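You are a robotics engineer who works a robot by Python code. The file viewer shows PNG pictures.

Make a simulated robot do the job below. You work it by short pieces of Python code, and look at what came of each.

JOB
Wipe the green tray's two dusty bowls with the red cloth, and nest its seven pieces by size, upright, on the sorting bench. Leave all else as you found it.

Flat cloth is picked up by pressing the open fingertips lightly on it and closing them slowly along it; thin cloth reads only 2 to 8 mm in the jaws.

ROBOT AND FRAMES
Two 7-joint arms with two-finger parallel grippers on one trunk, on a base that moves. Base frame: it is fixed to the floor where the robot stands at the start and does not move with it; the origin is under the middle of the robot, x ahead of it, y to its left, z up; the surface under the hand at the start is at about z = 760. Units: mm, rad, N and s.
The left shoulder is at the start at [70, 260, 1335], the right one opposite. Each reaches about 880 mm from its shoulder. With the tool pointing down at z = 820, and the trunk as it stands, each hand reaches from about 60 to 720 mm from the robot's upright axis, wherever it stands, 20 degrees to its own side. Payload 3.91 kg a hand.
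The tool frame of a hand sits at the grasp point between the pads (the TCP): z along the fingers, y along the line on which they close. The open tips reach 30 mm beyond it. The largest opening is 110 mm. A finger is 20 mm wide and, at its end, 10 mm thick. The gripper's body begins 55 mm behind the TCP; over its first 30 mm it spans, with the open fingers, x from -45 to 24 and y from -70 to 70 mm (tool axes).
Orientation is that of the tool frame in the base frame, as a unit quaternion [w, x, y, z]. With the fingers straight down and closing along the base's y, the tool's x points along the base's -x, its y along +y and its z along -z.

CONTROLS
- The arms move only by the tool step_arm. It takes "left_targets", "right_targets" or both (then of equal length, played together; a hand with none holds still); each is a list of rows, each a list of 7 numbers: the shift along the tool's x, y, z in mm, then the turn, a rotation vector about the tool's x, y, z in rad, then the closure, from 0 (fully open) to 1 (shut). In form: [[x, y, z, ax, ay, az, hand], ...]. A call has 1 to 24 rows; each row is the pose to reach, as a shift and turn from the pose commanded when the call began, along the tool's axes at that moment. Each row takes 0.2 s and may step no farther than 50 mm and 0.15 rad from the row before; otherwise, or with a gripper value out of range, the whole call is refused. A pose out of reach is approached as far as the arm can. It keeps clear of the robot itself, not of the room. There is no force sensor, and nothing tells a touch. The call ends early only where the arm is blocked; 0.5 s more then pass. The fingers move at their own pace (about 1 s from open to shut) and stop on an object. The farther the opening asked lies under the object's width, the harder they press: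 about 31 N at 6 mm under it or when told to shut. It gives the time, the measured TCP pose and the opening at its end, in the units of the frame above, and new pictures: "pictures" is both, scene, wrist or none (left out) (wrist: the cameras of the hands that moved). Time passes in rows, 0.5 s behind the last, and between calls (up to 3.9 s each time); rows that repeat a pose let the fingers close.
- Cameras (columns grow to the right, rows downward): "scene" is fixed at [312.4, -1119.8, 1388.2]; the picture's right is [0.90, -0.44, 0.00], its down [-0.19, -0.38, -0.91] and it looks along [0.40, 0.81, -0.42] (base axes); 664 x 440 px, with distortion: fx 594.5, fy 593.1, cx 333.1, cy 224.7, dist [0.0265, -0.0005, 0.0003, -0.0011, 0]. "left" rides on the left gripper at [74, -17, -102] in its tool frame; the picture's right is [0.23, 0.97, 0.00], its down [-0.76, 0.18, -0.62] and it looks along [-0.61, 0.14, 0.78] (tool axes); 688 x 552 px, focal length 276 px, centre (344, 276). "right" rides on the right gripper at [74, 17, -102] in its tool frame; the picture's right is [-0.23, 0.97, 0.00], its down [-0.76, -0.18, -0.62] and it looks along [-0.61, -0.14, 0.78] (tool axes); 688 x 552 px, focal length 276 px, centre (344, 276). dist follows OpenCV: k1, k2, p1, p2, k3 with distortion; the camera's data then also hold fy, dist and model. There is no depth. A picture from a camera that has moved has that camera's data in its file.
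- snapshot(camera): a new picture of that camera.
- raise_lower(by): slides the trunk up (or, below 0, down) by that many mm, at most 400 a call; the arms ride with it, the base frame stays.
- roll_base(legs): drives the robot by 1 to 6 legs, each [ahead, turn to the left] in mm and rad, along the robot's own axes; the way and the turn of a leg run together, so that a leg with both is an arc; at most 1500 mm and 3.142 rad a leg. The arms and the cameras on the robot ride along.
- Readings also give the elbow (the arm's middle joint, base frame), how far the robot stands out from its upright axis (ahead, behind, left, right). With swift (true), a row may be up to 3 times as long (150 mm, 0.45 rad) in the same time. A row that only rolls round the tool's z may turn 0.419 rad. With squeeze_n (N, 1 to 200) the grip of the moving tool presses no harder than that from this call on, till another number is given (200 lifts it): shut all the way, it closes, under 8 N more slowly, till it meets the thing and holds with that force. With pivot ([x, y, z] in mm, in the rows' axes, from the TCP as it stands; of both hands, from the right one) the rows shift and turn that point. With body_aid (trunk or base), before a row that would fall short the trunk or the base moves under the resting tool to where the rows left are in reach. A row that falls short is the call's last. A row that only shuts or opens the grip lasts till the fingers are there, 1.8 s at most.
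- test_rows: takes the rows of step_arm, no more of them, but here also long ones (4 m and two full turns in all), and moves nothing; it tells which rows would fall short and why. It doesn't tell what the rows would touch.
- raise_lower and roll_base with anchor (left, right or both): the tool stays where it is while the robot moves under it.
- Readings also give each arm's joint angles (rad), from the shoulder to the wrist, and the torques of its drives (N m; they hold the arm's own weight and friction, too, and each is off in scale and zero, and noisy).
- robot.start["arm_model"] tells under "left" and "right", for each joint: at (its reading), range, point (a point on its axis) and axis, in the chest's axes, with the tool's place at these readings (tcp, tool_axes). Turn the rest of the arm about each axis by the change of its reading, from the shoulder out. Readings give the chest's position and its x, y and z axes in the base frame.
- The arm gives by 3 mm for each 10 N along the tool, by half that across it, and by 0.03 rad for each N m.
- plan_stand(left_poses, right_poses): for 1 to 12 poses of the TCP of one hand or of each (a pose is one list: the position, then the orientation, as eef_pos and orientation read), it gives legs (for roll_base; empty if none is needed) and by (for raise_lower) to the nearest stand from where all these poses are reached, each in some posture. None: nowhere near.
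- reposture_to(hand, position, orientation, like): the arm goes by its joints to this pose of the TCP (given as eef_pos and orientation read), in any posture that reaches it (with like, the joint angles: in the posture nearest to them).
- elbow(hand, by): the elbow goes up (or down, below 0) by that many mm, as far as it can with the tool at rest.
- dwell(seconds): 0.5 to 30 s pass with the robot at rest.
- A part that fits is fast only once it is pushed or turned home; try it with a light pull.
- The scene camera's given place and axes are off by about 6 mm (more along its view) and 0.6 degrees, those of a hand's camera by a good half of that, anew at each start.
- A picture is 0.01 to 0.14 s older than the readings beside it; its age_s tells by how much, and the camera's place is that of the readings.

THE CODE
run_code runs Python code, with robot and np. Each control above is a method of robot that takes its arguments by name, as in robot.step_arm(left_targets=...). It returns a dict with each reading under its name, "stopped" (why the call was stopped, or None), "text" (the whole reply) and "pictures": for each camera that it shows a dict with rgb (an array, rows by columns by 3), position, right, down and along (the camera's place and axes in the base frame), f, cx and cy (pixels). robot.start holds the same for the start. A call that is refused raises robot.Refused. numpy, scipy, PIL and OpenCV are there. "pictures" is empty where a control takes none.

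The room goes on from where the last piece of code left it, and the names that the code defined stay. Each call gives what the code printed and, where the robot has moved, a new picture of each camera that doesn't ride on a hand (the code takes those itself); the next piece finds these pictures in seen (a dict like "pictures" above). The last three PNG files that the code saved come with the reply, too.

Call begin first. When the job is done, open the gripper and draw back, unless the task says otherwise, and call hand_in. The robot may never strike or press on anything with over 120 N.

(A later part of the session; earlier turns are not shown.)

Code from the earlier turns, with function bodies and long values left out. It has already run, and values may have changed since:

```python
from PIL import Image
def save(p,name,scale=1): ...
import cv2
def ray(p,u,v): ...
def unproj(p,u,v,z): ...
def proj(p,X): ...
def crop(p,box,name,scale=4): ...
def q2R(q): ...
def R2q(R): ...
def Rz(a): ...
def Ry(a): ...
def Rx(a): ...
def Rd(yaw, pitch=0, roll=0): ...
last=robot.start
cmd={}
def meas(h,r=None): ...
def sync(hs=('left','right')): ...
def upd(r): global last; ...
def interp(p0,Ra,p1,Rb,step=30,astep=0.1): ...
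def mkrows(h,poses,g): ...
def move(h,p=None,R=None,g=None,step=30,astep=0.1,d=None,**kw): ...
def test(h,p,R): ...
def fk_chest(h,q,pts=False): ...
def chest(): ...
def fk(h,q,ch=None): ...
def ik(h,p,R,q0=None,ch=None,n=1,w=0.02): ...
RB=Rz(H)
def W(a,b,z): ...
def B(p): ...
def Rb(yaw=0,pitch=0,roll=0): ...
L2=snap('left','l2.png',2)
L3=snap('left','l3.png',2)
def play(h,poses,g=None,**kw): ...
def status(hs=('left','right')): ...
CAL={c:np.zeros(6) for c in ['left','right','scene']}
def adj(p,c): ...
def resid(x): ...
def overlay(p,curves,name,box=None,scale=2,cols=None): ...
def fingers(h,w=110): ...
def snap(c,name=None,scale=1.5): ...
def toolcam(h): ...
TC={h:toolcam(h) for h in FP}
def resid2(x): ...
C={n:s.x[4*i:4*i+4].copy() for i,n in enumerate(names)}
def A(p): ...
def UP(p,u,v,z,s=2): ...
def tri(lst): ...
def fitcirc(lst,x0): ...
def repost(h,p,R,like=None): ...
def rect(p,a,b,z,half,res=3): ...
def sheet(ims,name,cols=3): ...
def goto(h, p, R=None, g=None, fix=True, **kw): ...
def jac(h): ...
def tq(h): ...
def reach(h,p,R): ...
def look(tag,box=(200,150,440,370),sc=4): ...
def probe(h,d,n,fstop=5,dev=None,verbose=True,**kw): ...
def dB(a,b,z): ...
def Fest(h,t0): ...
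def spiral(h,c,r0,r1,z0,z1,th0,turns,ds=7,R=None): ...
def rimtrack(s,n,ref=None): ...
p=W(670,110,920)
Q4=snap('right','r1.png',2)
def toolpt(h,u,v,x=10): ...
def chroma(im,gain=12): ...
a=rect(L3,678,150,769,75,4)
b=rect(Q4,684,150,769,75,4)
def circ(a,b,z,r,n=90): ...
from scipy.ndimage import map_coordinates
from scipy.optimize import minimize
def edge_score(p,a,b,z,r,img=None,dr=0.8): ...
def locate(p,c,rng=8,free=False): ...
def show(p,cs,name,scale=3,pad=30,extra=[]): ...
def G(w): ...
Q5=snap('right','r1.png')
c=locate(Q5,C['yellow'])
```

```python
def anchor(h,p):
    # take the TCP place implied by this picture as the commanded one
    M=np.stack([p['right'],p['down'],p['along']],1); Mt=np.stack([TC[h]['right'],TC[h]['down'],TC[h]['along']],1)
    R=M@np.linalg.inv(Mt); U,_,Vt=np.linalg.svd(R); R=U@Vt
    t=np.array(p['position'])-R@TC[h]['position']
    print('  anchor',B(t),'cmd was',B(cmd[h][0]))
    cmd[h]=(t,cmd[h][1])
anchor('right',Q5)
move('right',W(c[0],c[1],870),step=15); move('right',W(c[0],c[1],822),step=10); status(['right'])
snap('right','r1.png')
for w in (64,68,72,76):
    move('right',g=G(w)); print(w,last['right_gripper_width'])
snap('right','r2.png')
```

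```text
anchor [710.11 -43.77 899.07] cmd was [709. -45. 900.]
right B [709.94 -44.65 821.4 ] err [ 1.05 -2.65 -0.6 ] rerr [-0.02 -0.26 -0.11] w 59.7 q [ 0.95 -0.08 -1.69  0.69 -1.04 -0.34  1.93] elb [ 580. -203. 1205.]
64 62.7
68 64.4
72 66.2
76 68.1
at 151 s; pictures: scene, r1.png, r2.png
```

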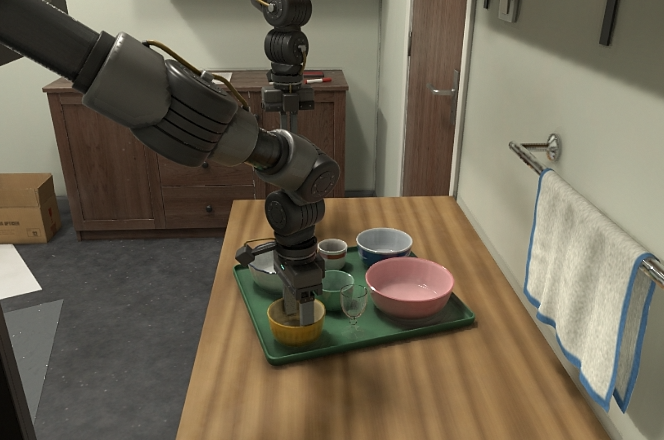

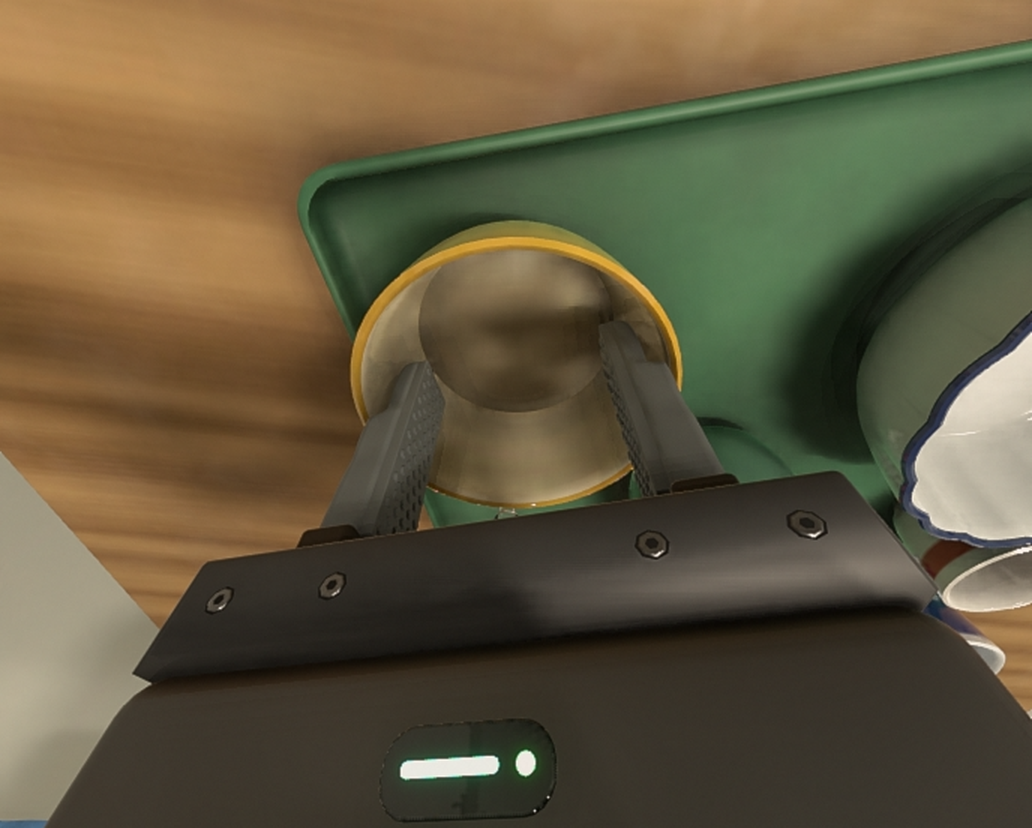

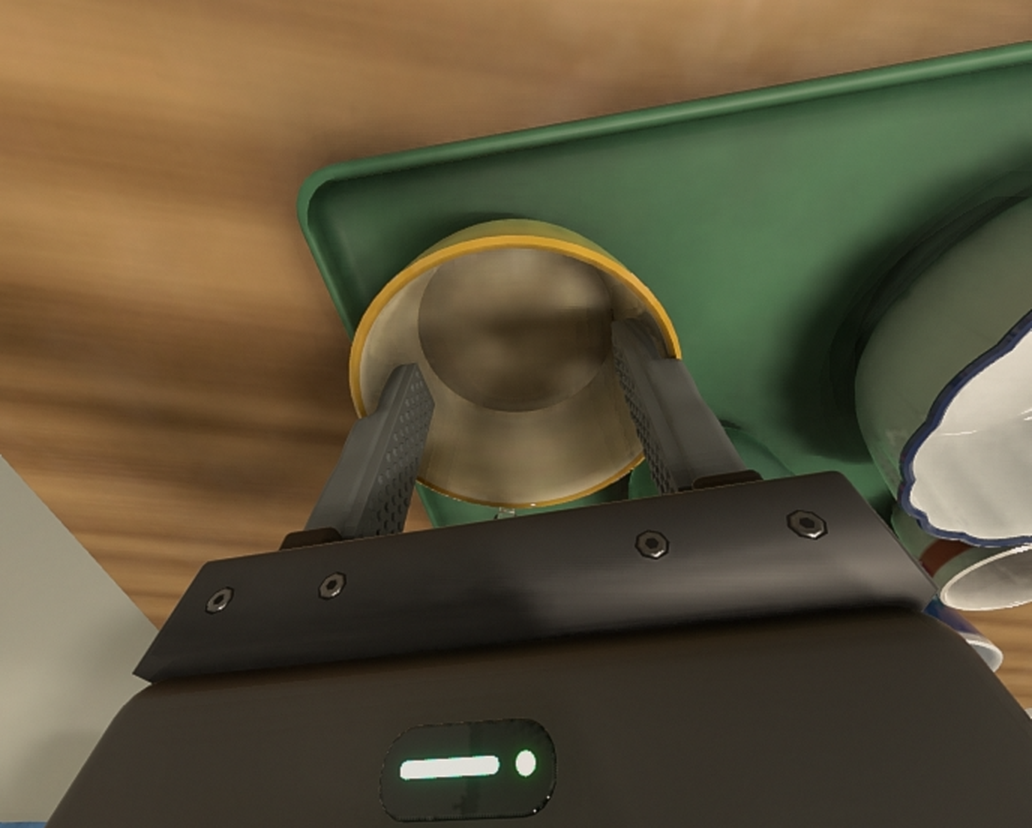

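```python
move('right',g=G(69)); print(last['right_gripper_width'],last['time'])
ra=snap('right'); ta=tq('right')
move('right',d=[0,0,8],step=3); status(['right']); print(tq('right')-ta)
rb=snap('right')
upd(robot.dwell(seconds=2)); print(last['right_gripper_width'])
rc=snap('right')
sheet([cv2.resize(x['rgb'][110:380,200:490],None,fx=1.6,fy=1.6,interpolation=cv2.INTER_CUBIC) for x in (ra,rb,rc)],'a.png')
crop(snap('scene'),(240,250,400,370),'b.png',5)
```

```text
66.4 154.3
right B [710.06 -43.63 828.2 ] err [ 1.17 -1.62 -1.8 ] rerr [ 0.08 -0.21 -0.22] w 66.4 q [ 0.96 -0.07 -1.67  0.73 -1.06 -0.36  1.95] elb [ 581. -206. 1207.]
[ 0.42 -1.96 -0.33  0.74  0.1   0.07  0.07]
66.4
at 159 s; pictures: scene, a.png, b.png
```

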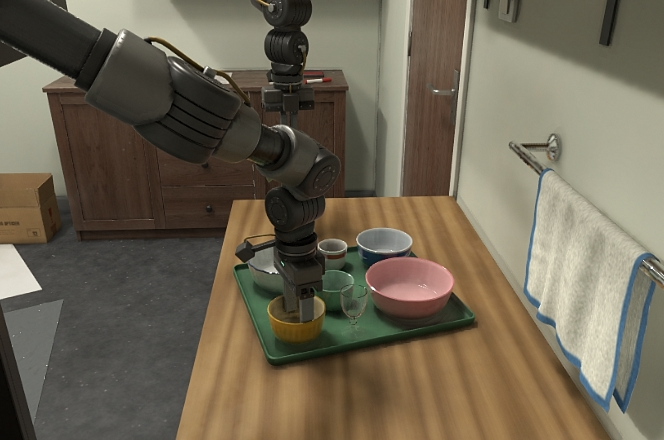

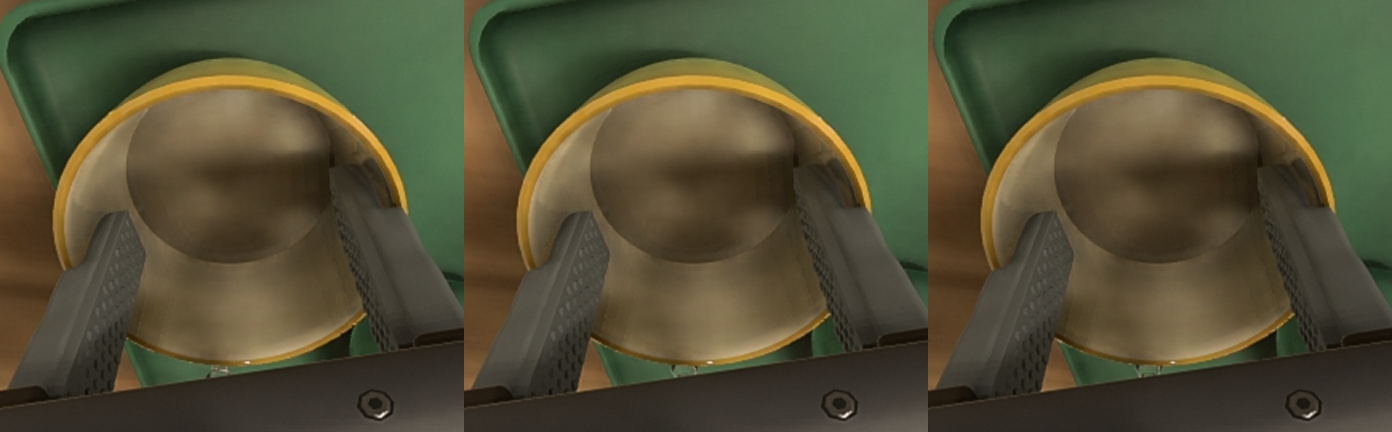

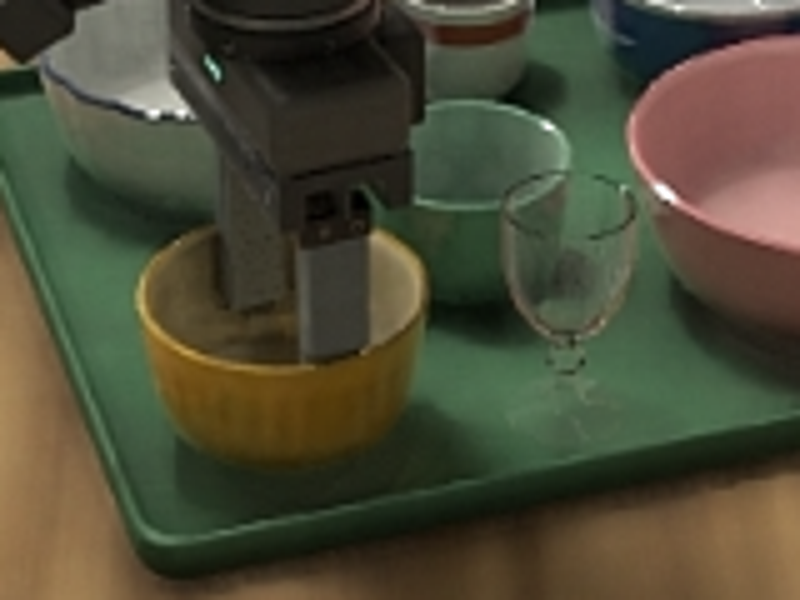

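```python
move('right',d=[0,0,22],step=6)
move('right',W(625,-180,852),step=15); status(['right'])
move('right',W(625,-180,828),step=6)
t0=probe('right',[0,0,-1.5],10,fstop=4)
rd=snap('right','r1.png'); crop(snap('scene'),(200,280,400,430),'b.png',5)
```

```text
right B [ 624.96 -181.1   850.6 ] err [-0.04 -1.1  -1.4 ] rerr [ 0.42 -0.45 -0.22] w 66.4 q [ 0.92  0.43 -1.67  1.5  -1.11 -0.55  2.18] elb [ 558. -394. 1207.]
cmd [ 625.  -180.   826.5] err [ 0.54 -1.73 -1.2 ] F [0. 0. 0.] tq [19.93  2.    7.1   3.38  0.05  0.03  0.07]
cmd [ 625. -180.  825.] err [ 0.99 -2.3  -0.6 ] F [ 1.   1.2 -4.3] tq [19.49  1.05  6.03  2.73  0.09  0.25  0.01]
cmd [ 625.  -180.   823.5] err [-0.25 -2.16 -2.9 ] F [ 1.3  0.6 -0.8] tq [20.4   0.93  6.57  2.69  0.04  0.09 -0.03]
cmd [ 625. -180.  822.] err [ 1.59 -3.24 -2.3 ] F [-1.4  0.3  1.1] tq [19.65  0.83  6.08  3.5  -0.1   0.16  0.06]
cmd [ 625.  -180.   820.5] err [ 0.62 -2.45 -0.6 ] F [-0.9  0.3 -0.9] tq [18.98  1.22  6.31  3.2   0.08  0.15  0.03]
cmd [ 625. -180.  819.] err [ 1.67 -2.89 -0.8 ] F [ 0.3 -0.2  0.3] tq [20.12  1.48  7.    2.77 -0.03  0.15  0.12]
cmd [ 625.  -180.   817.5] err [-0.15 -3.2  -0.2 ] F [-0.4 -0.1 -2.3] tq [19.05  1.47  5.51  2.9   0.2  -0.04  0.08]
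cmd [ 625. -180.  816.] err [-0.15 -3.2   1.2 ] F [ 0.4  0.6 -6.5] tq [17.9   1.37  5.38  2.37  0.42  0.02  0.11]
at 177 s; pictures: scene, r1.png, b.png
```

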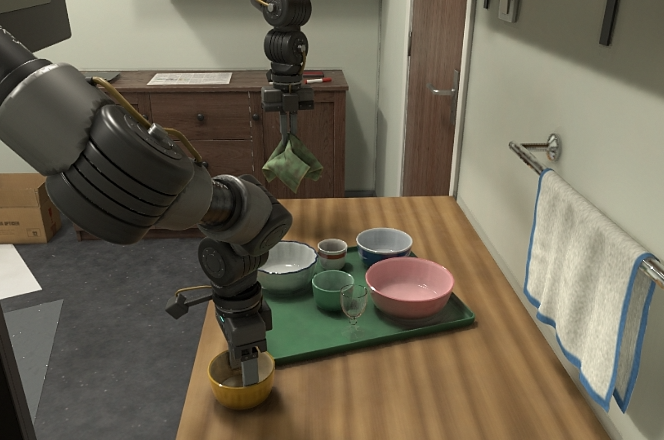

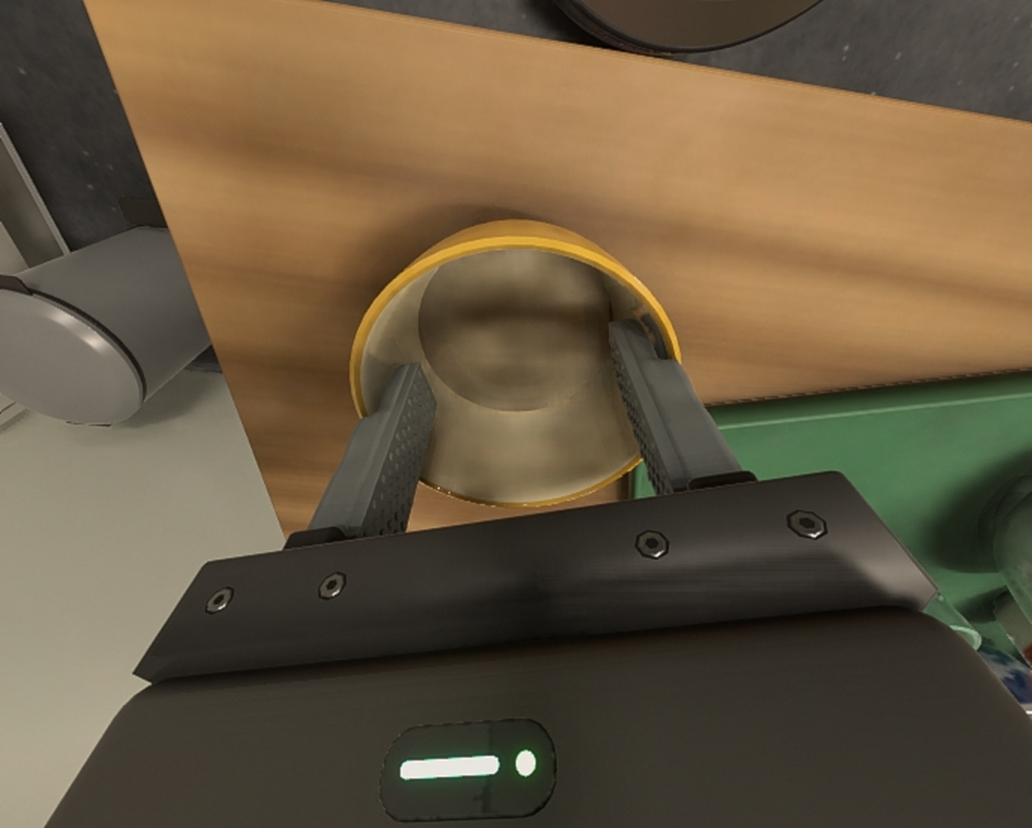

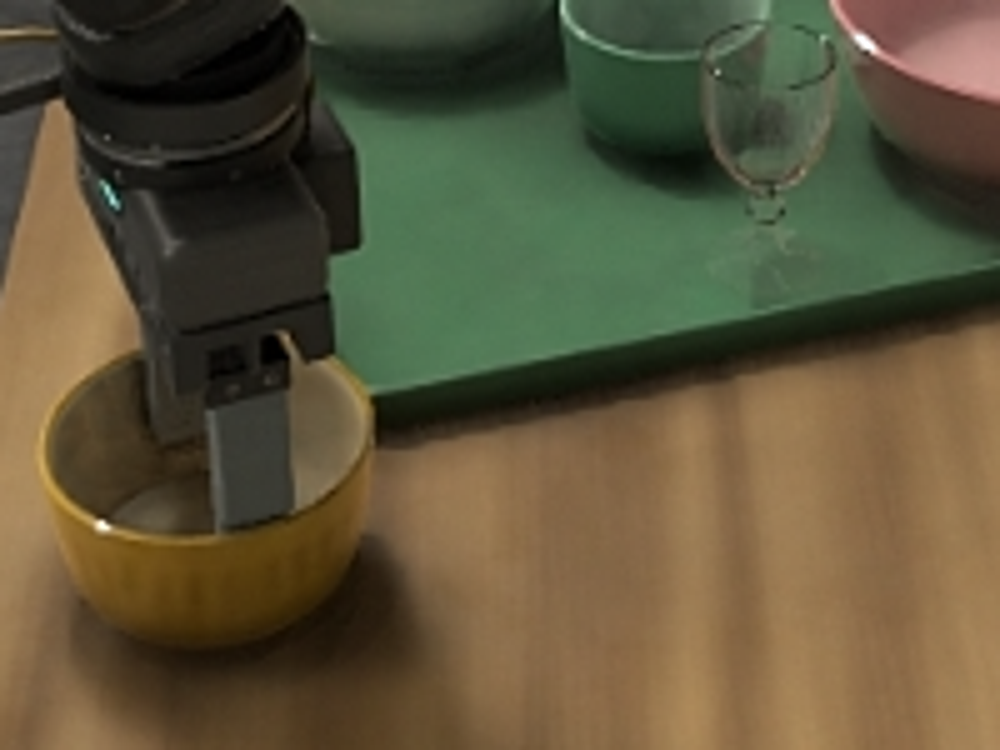

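```python
move('right',d=[0,0,1]); move('right',g=G(50)); move('right',W(625,-180,900),step=12)
move('right',W(660,-170,900),g=0)
Q6=snap('right','r1.png'); cy=locate(Q6,[625,-182,810.2,50.36]); print(cy); show(Q6,[cy],'a.png',4)
print(robot.plan_stand(left_poses=[[*map(float,W(625,-182,z)),*R2q(Rb(-110))] for z in (800,1000)])['text'])
for hd in (0,-15,-25,-35):
    c0,C0=chest(); ch=(c0,Rz(hd)@C0)
    print(hd,[(round(e,3),round(m,2),q) for z in (800,1000) for e,m,q in ik('left',W(625,-182,z),Rb(-100),q0=[1.4,0.2,-1.9,1.5,-1.2,-0.2,1.5],ch=ch)])
```

```text
[ 623.8  -182.35  810.2    50.36]
legs: [[0.0, -0.262]]
by: -200.0
0 [(np.float64(0.341), np.float64(0.0), array([ 0.51, -0.4 , -0.96,  0.6 , -0.41, -1.06, -0.36])), (np.float64(0.201), np.float64(0.0), array([ 1.13, -0.4 , -1.52,  0.96, -1.43, -0.46,  1.13]))]
-15 [(np.float64(0.001), np.float64(0.12), array([ 0.63, -0.28, -0.93,  0.52, -0.71, -1.02,  0.06])), (np.float64(0.0), np.float64(0.18), array([ 1.42, -0.22, -1.99,  1.31, -1.17, -0.04,  1.65]))]
-25 [(np.float64(0.001), np.float64(0.32), array([ 0.79, -0.08, -1.41,  0.74, -1.04, -0.64,  0.84])), (np.float64(0.0), np.float64(0.34), array([ 1.46, -0.02, -2.02,  1.54, -1.12, -0.1 ,  1.83]))]
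-35 [(np.float64(0.0), np.float64(0.4), array([ 0.81,  0.15, -1.53,  1.03, -1.06, -0.58,  1.15])), (np.float64(0.0), np.float64(0.36), array([ 1.47,  0.18, -2.04,  1.74, -1.11, -0.17,  1.98]))]
at 182 s; pictures: scene, r1.png, a.png
```

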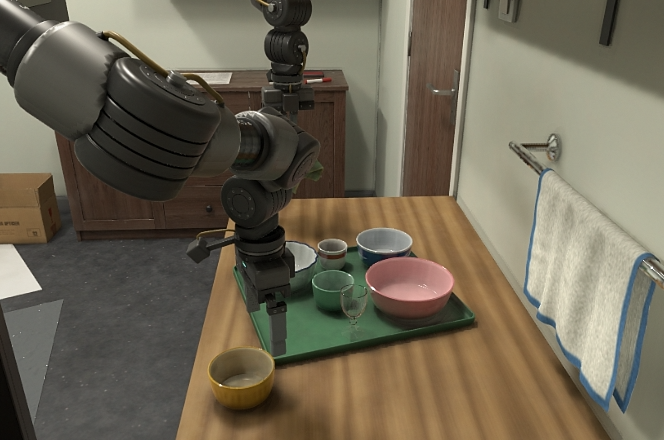

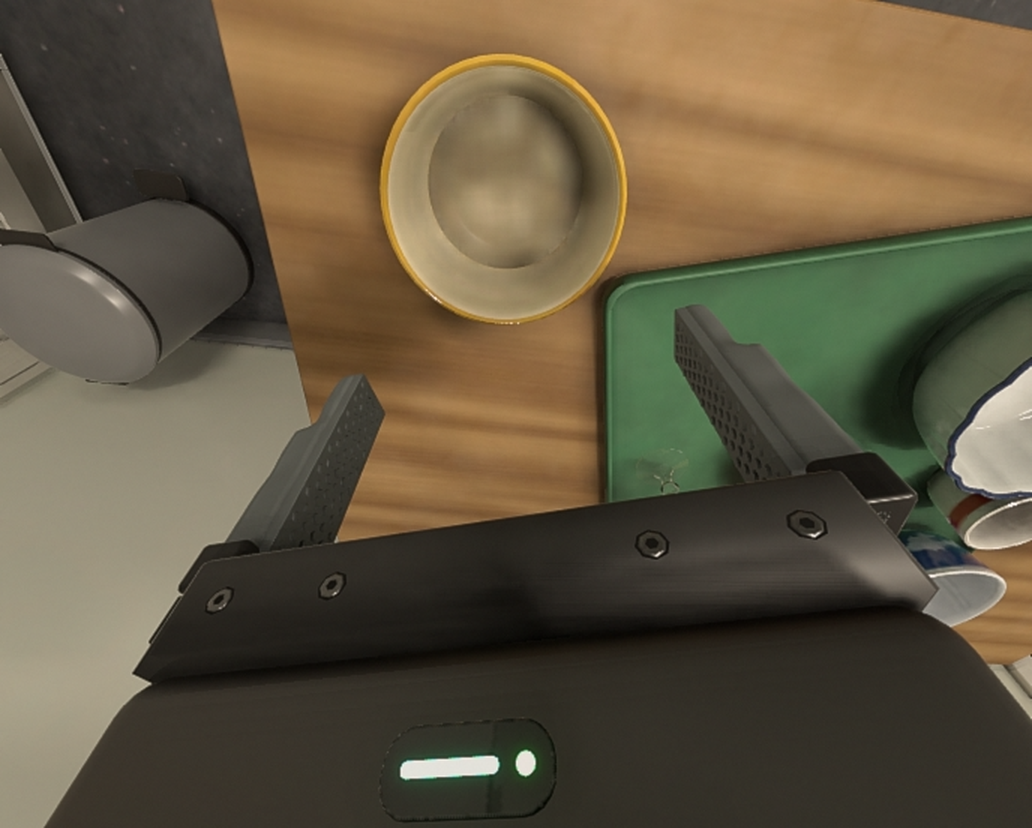

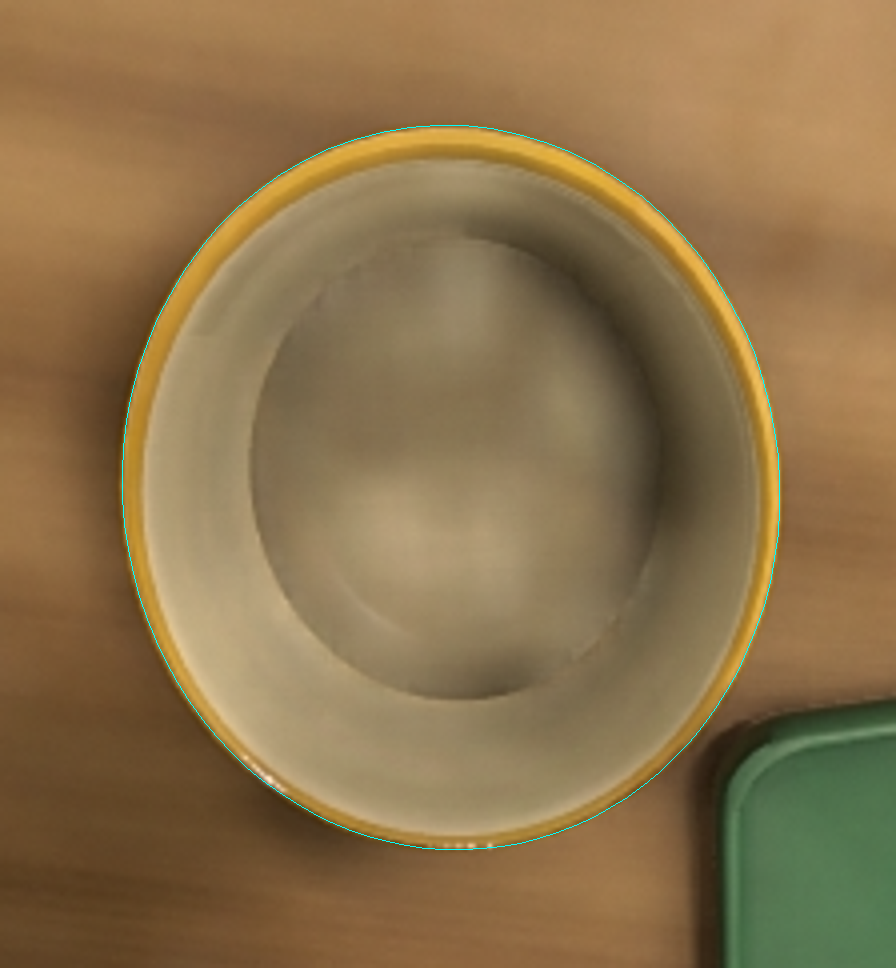

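```python
move('right',W(660,-170,930))
sync(['left']); move('left',W(610,370,1005),step=20)
r=upd(robot.roll_base(legs=[[0,float(np.radians(-32))]])); upd(robot.dwell(seconds=1)); sync(); status(); print(last['robot x, y, heading'],last['stands out'])
print(reach('left',W(640,40,1005),Rb(-110)),reach('left',W(624,-182,1005),Rb(-110)))
snap('right','r1.png'); snap('left','l1.png')
```

```text
left B [ 747.9    95.76 1005.5 ] err [0. 0. 0.] rerr [0. 0. 0.] w 6.9 q [ 1.41  0.98 -1.96  1.99 -1.11 -0.28  1.14] elb [ 759.  306. 1373.]
right B [ 497.86 -389.84  929.2 ] err [0. 0. 0.] rerr [0. 0. 0.] w 110.0 q [ 1.11  0.42 -1.67  1.6  -1.28 -0.43  2.36] elb [ 324. -534. 1265.]
[196.4, -79.6, -0.958] [547.0, 284.0, 637.0, 455.0]
True True
at 190 s; pictures: scene, r1.png, l1.png
```

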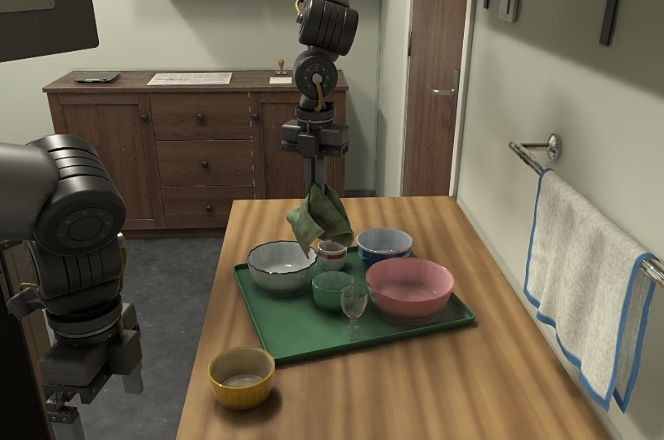

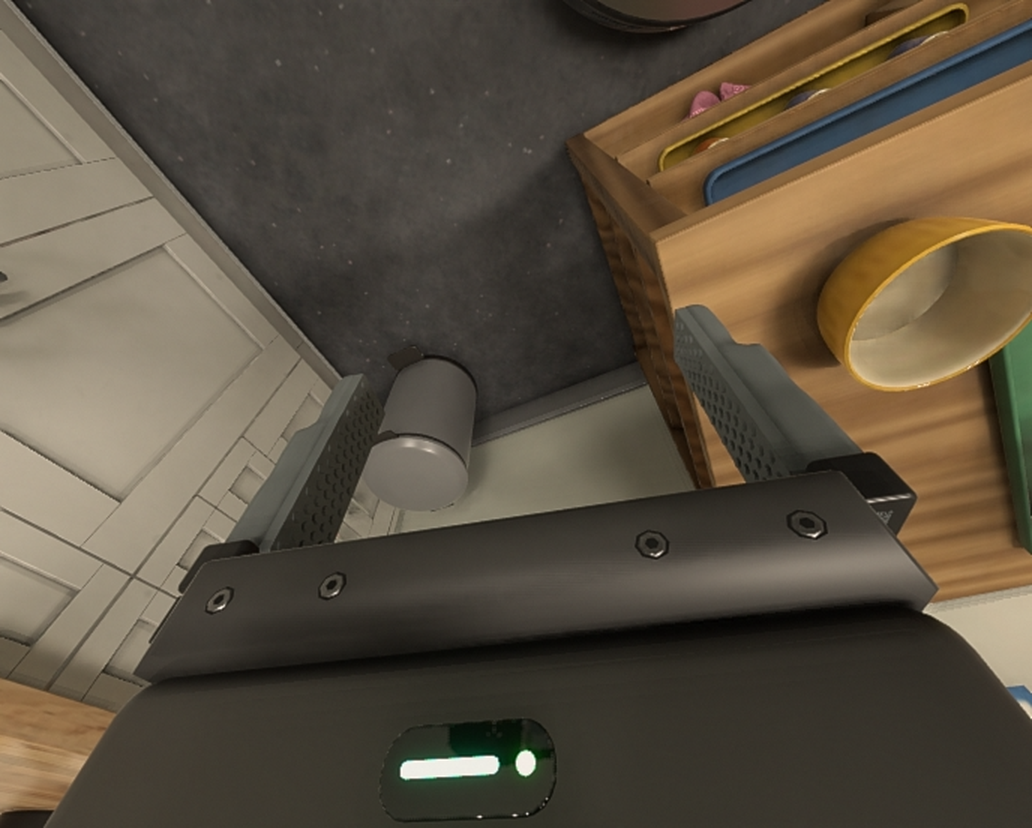

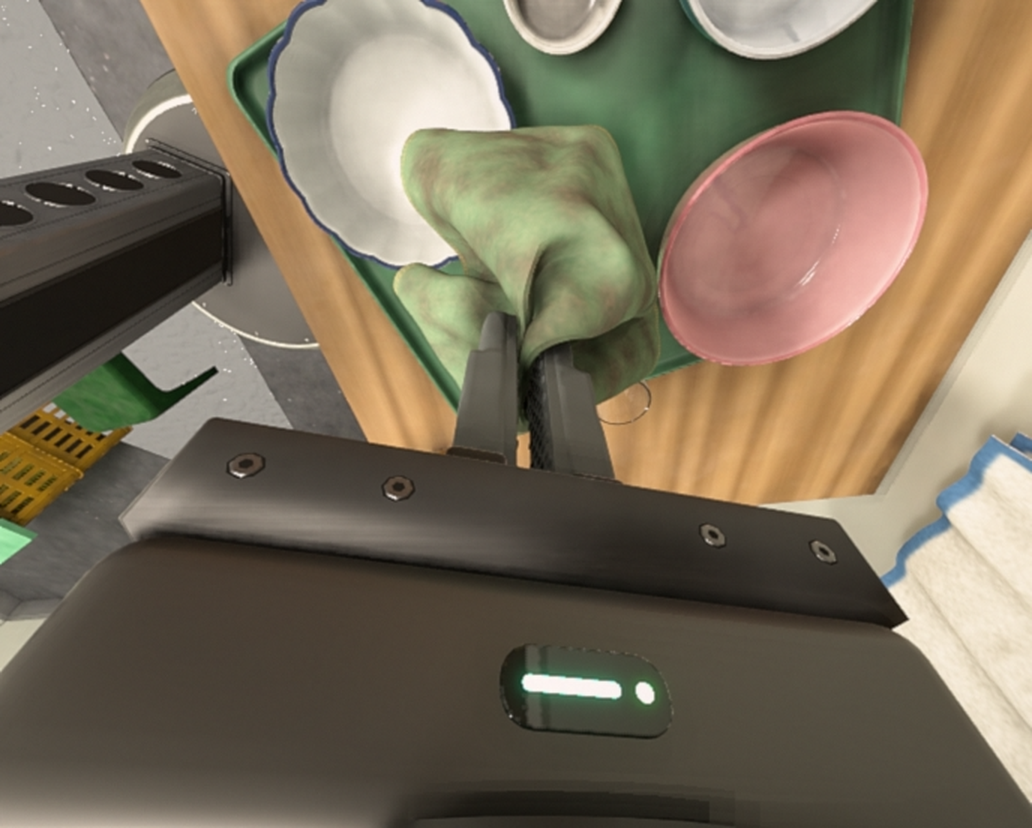

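```python
pl=snap('left'); pr=snap('right')
print(locate(pl,C['pink']),C['pink']); print(locate(pr,cy),cy)
move('left',W(640,40,1005),Rb(-110),step=20)
move('left',W(624,-100,1005),step=20); pl=snap('left','l1.png'); status(['left'])
move('left',W(624,-182,1005),step=15)
def look(tag,box=(150,230,370,440)):
    s=snap('scene'); r=snap('right'); 
    a=Image.fromarray(s['rgb'].astype(np.uint8)).crop(box); a=a.resize((int(a.width*3),int(a.height*3)),Image.BICUBIC)
    b=Image.fromarray(r['rgb'].astype(np.uint8)).crop((368,40,688,370)); b=b.resize((b.width*2,b.height*2),Image.BICUBIC)
    im=Image.new('RGB',(a.width+b.width,max(a.height,b.height))); im.paste(a,(0,0)); im.paste(b,(a.width,0)); im.save(tag+'.png')
    return s,r
move('left',W(624,-182,930),step=12); look('a')
move('left',W(624,-182,870),step=10); look('b'); status(['left'])
```

```text
[921.97  44.71 821.91  83.42] [921.69  45.27 821.91  83.42]
[ 625.06 -181.98  810.2    50.36] [ 623.8  -182.35  810.2    50.36]
left B [ 623.25  -98.14 1003.6 ] err [-0.75  1.86 -1.4 ] rerr [ 0.33 -0.16  0.2 ] w 6.9 q [ 1.42  0.34 -1.97  1.98 -1.21 -0.31  1.83] elb [ 765.   68. 1358.]
left B [ 623.07 -179.39  868.8 ] err [-0.93  2.61 -1.2 ] rerr [ 0.16  0.   -0.05] w 6.9 q [ 1.18  0.09 -2.06  1.35 -0.99 -0.27  1.5 ] elb [ 703.    2. 1265.]
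at 203 s; pictures: scene, l1.png, a.png, b.png
```

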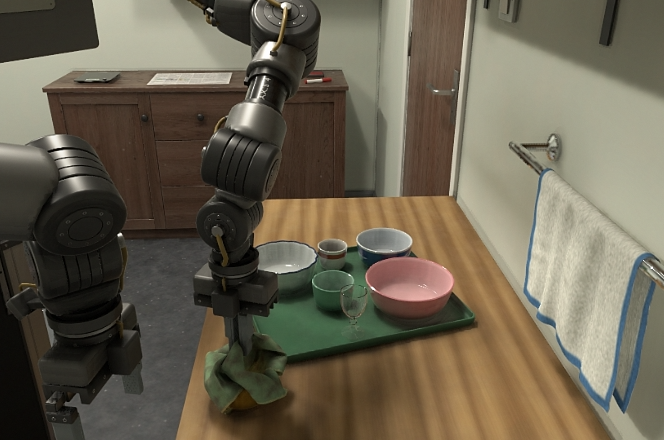

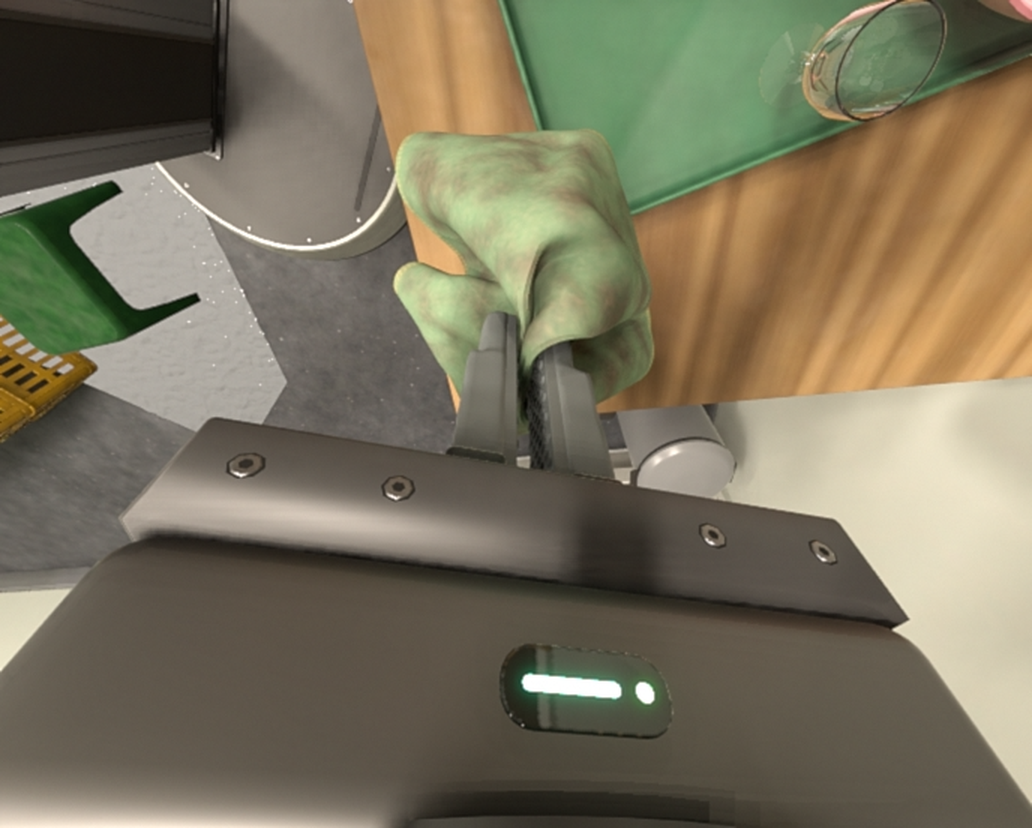

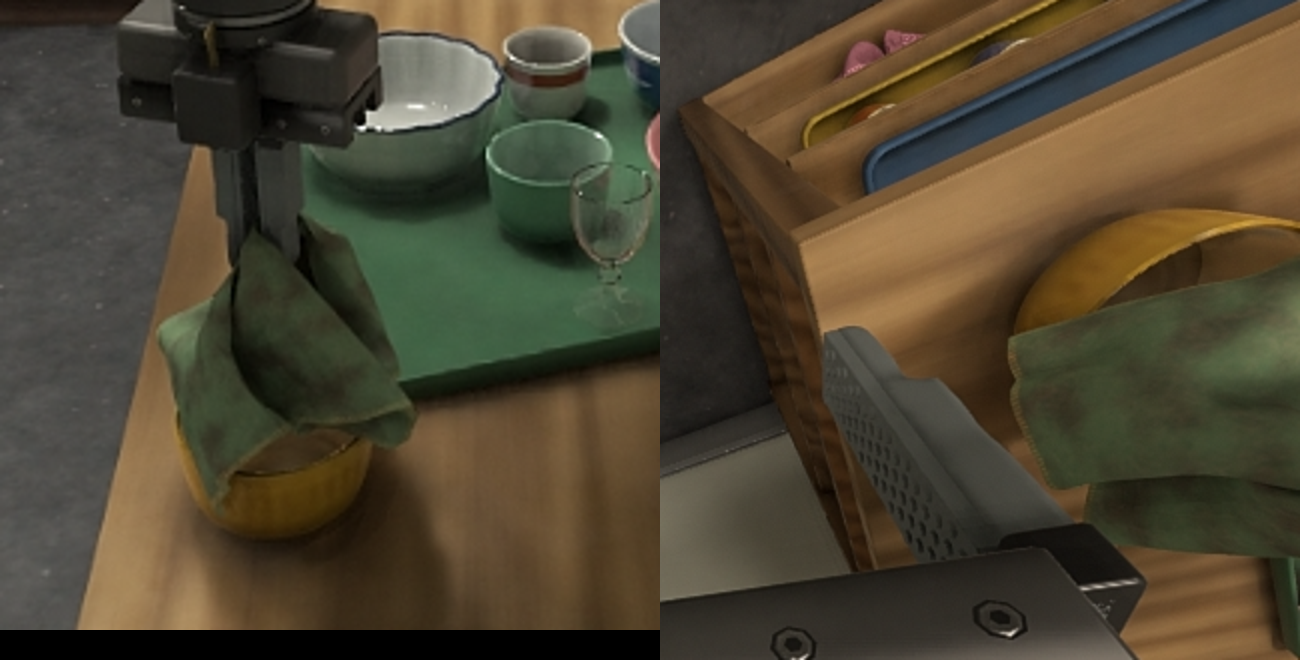

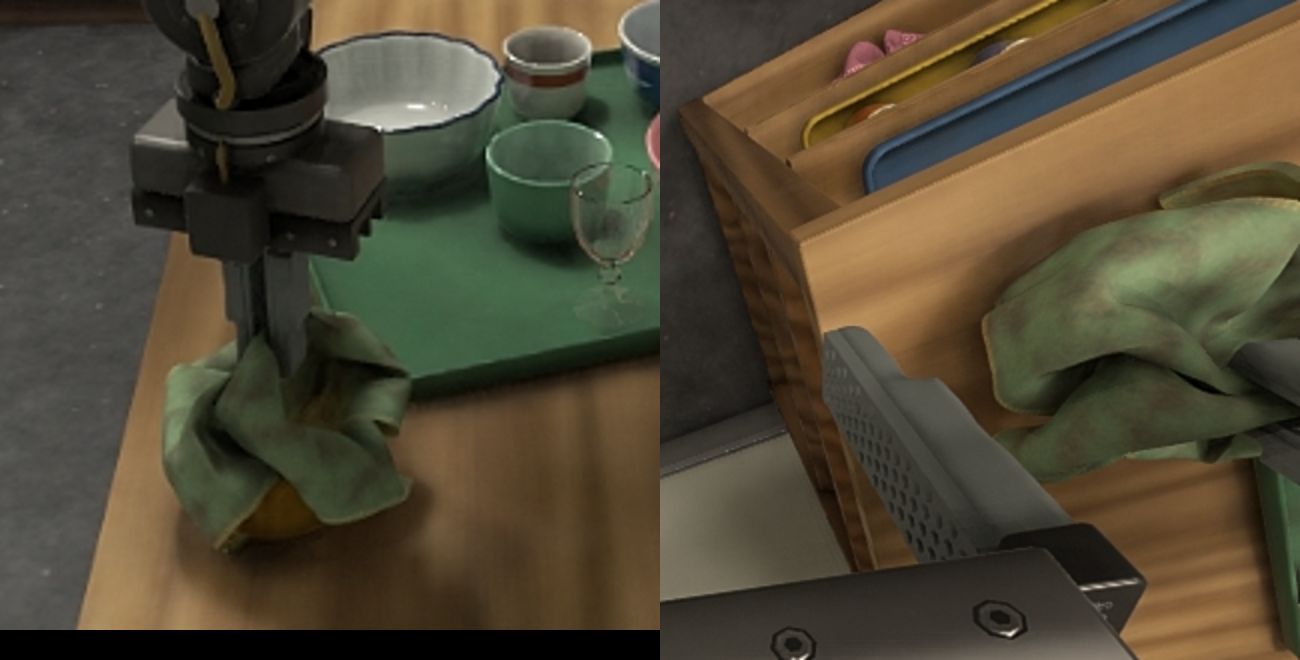

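```python
sync(['left'])
move('left',W(624.5,-182,835),Rb(-110),step=7); look('a'); status(['left']); print(tq('left'))
move('left',W(624.5,-182,822),step=5)
t0=probe('left',[0,0,-2],13,fstop=5)
look('b'); snap('left','l1.png')
```

```text
left B [ 625.81 -182.91  834.8 ] err [ 1.31 -0.91 -0.2 ] rerr [-0.17  0.16  0.1 ] w 6.9 q [ 1.12  0.06 -2.08  1.22 -0.92 -0.26  1.42] elb [ 686.   -5. 1242.]
[15.34 -2.57  7.99  2.39  0.17  0.08 -0.07]
cmd [ 624.5 -182.   820. ] err [ 1.44 -0.97  0.5 ] F [0. 0. 0.] tq [14.8  -2.72  7.74  1.56  0.11  0.07 -0.08]
cmd [ 624.5 -182.   818. ] err [ 0.82 -1.55  1.7 ] F [-0.2  1.5  2.9] tq [15.51 -2.39  7.38  2.1   0.19  0.14 -0.02]
cmd [ 624.5 -182.   816. ] err [ 1.57 -0.48  1.6 ] F [-0.4  0.2  0.2] tq [14.96 -2.61  7.59  2.04  0.16  0.13 -0.08]
cmd [ 624.5 -182.   814. ] err [ 0.02 -0.14  2.3 ] F [-0.7  0.9  1.6] tq [15.12 -2.57  7.39  2.5   0.18  0.07 -0.11]
cmd [ 624.5 -182.   812. ] err [ 0.13 -1.72  0.6 ] F [ 0.2 -0.6 -2.6] tq [14.59 -2.97  6.73  1.51  0.1   0.13 -0.11]
cmd [ 624.5 -182.   810. ] err [ 0.57 -0.68  1.4 ] F [-0.2 -0.9 -2.3] tq [14.5  -3.18  7.28  1.69  0.14  0.1  -0.08]
cmd [ 624.5 -182.   808. ] err [ 0.71 -0.51  0.6 ] F [ 0.  -0.8 -0.6] tq [15.27 -3.32  7.33  1.62  0.06  0.14 -0.18]
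cmd [ 624.5 -182.   806. ] err [-0.12 -0.31  0.7 ] F [-0.3 -0.  -1.6] tq [14.58 -3.03  6.66  1.85  0.04  0.12 -0.08]
cmd [ 624.5 -182.   804. ] err [0.82 0.29 1.2 ] F [-1.6  2.4  2.4] tq [14.72 -2.62  6.52  3.2   0.11  0.06 -0.02]
cmd [ 624.5 -182.   802. ] err [-0.03 -0.81  3.  ] F [-1.4  0.3 -1.3] tq [13.95 -3.32  6.82  2.53  0.11  0.07 -0.05]
cmd [ 624.5 -182.   800. ] err [-0.   -1.67  3.7 ] F [ 0.7 -0.9 -8.8] tq [12.81 -2.74  5.02  0.88  0.11  0.3  -0.14]
at 211 s; pictures: scene, a.png, b.png, l1.png
```

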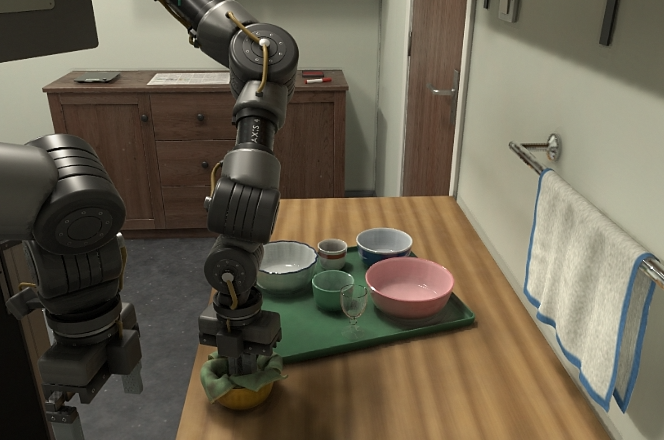

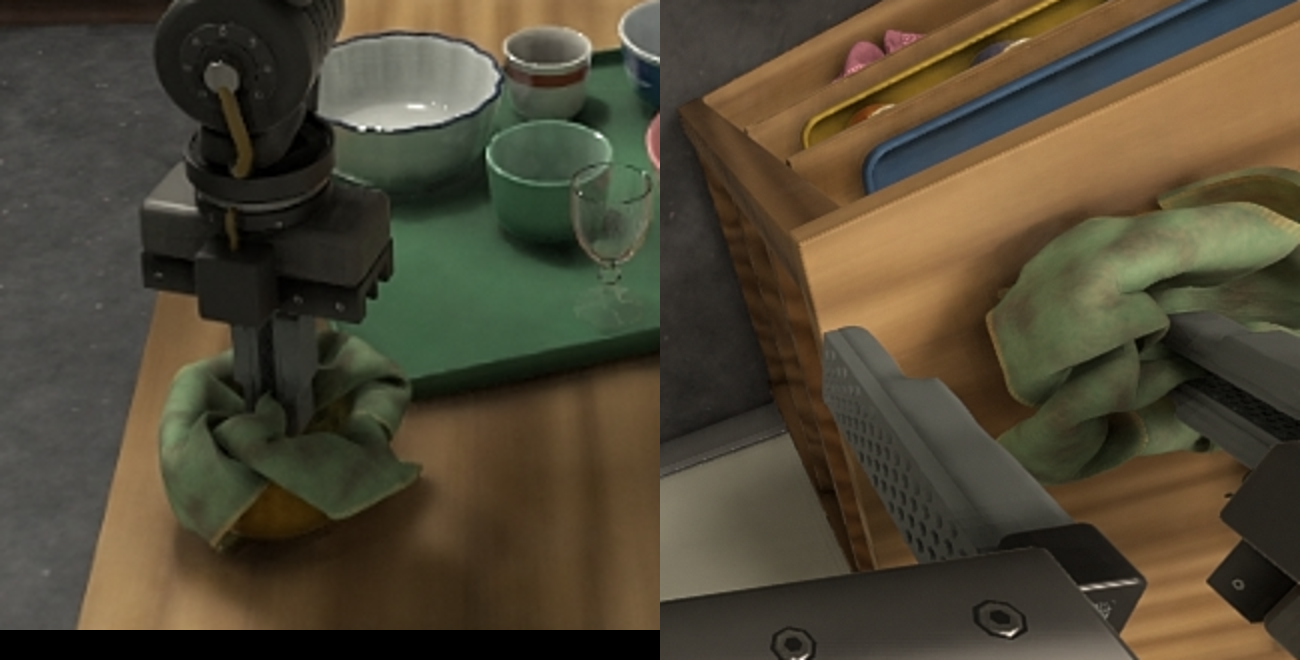

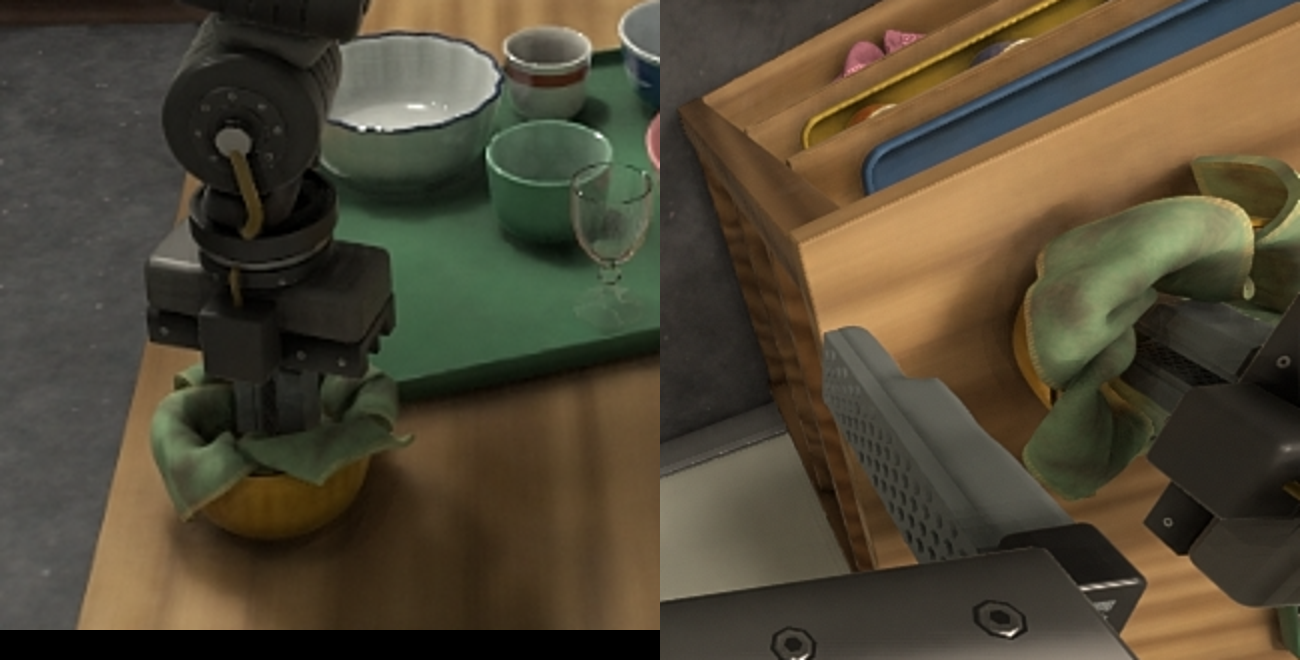

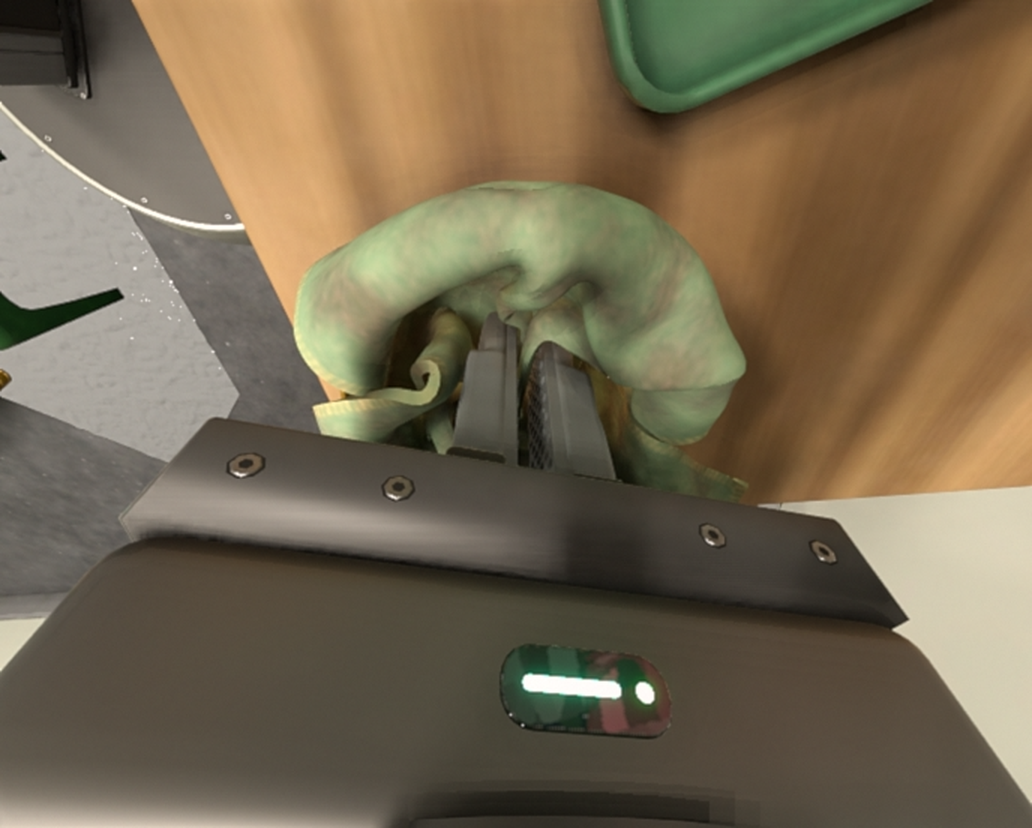

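```python
cyw=np.array([624.0,-181.3])
move('left',W(*cyw,801))
play('left',spiral('left',cyw,0,8,801,801,0,1,ds=4)); print(B(meas('left')[0]-cmd['left'][0]),Fest('left',t0))
play('left',spiral('left',cyw,8,14,801,801,0,1,ds=5)); print(B(meas('left')[0]-cmd['left'][0]),Fest('left',t0))
look('a')
for k in range(4):
    play('left',spiral('left',cyw,14,14,801,801,90*k,.25,ds=5)); print(B(meas('left')[0]-cmd['left'][0]),Fest('left',t0))
    if k==1: look('b')
look('c'); print(last['left_gripper_width'])
```

```text
[-0.2  -2.51  2.6 ] [ 1.5  2.5 -4.2]
[-0.96 -3.17  3.7 ] [ 2.3  1.7 -4.6]
[ 2.61 -0.15  4.1 ] [-1.4  3.4 -3. ]
[ 1.43 -0.27  3.7 ] [-1.5 -1.7 -5.8]
[-0.84 -0.37  3.  ] [ 3.  -4.2 -8.4]
[-0.19 -1.88  3.2 ] [ 2.8  1.3 -7.4]
6.9
at 224 s; pictures: scene, a.png, b.png, c.png
```

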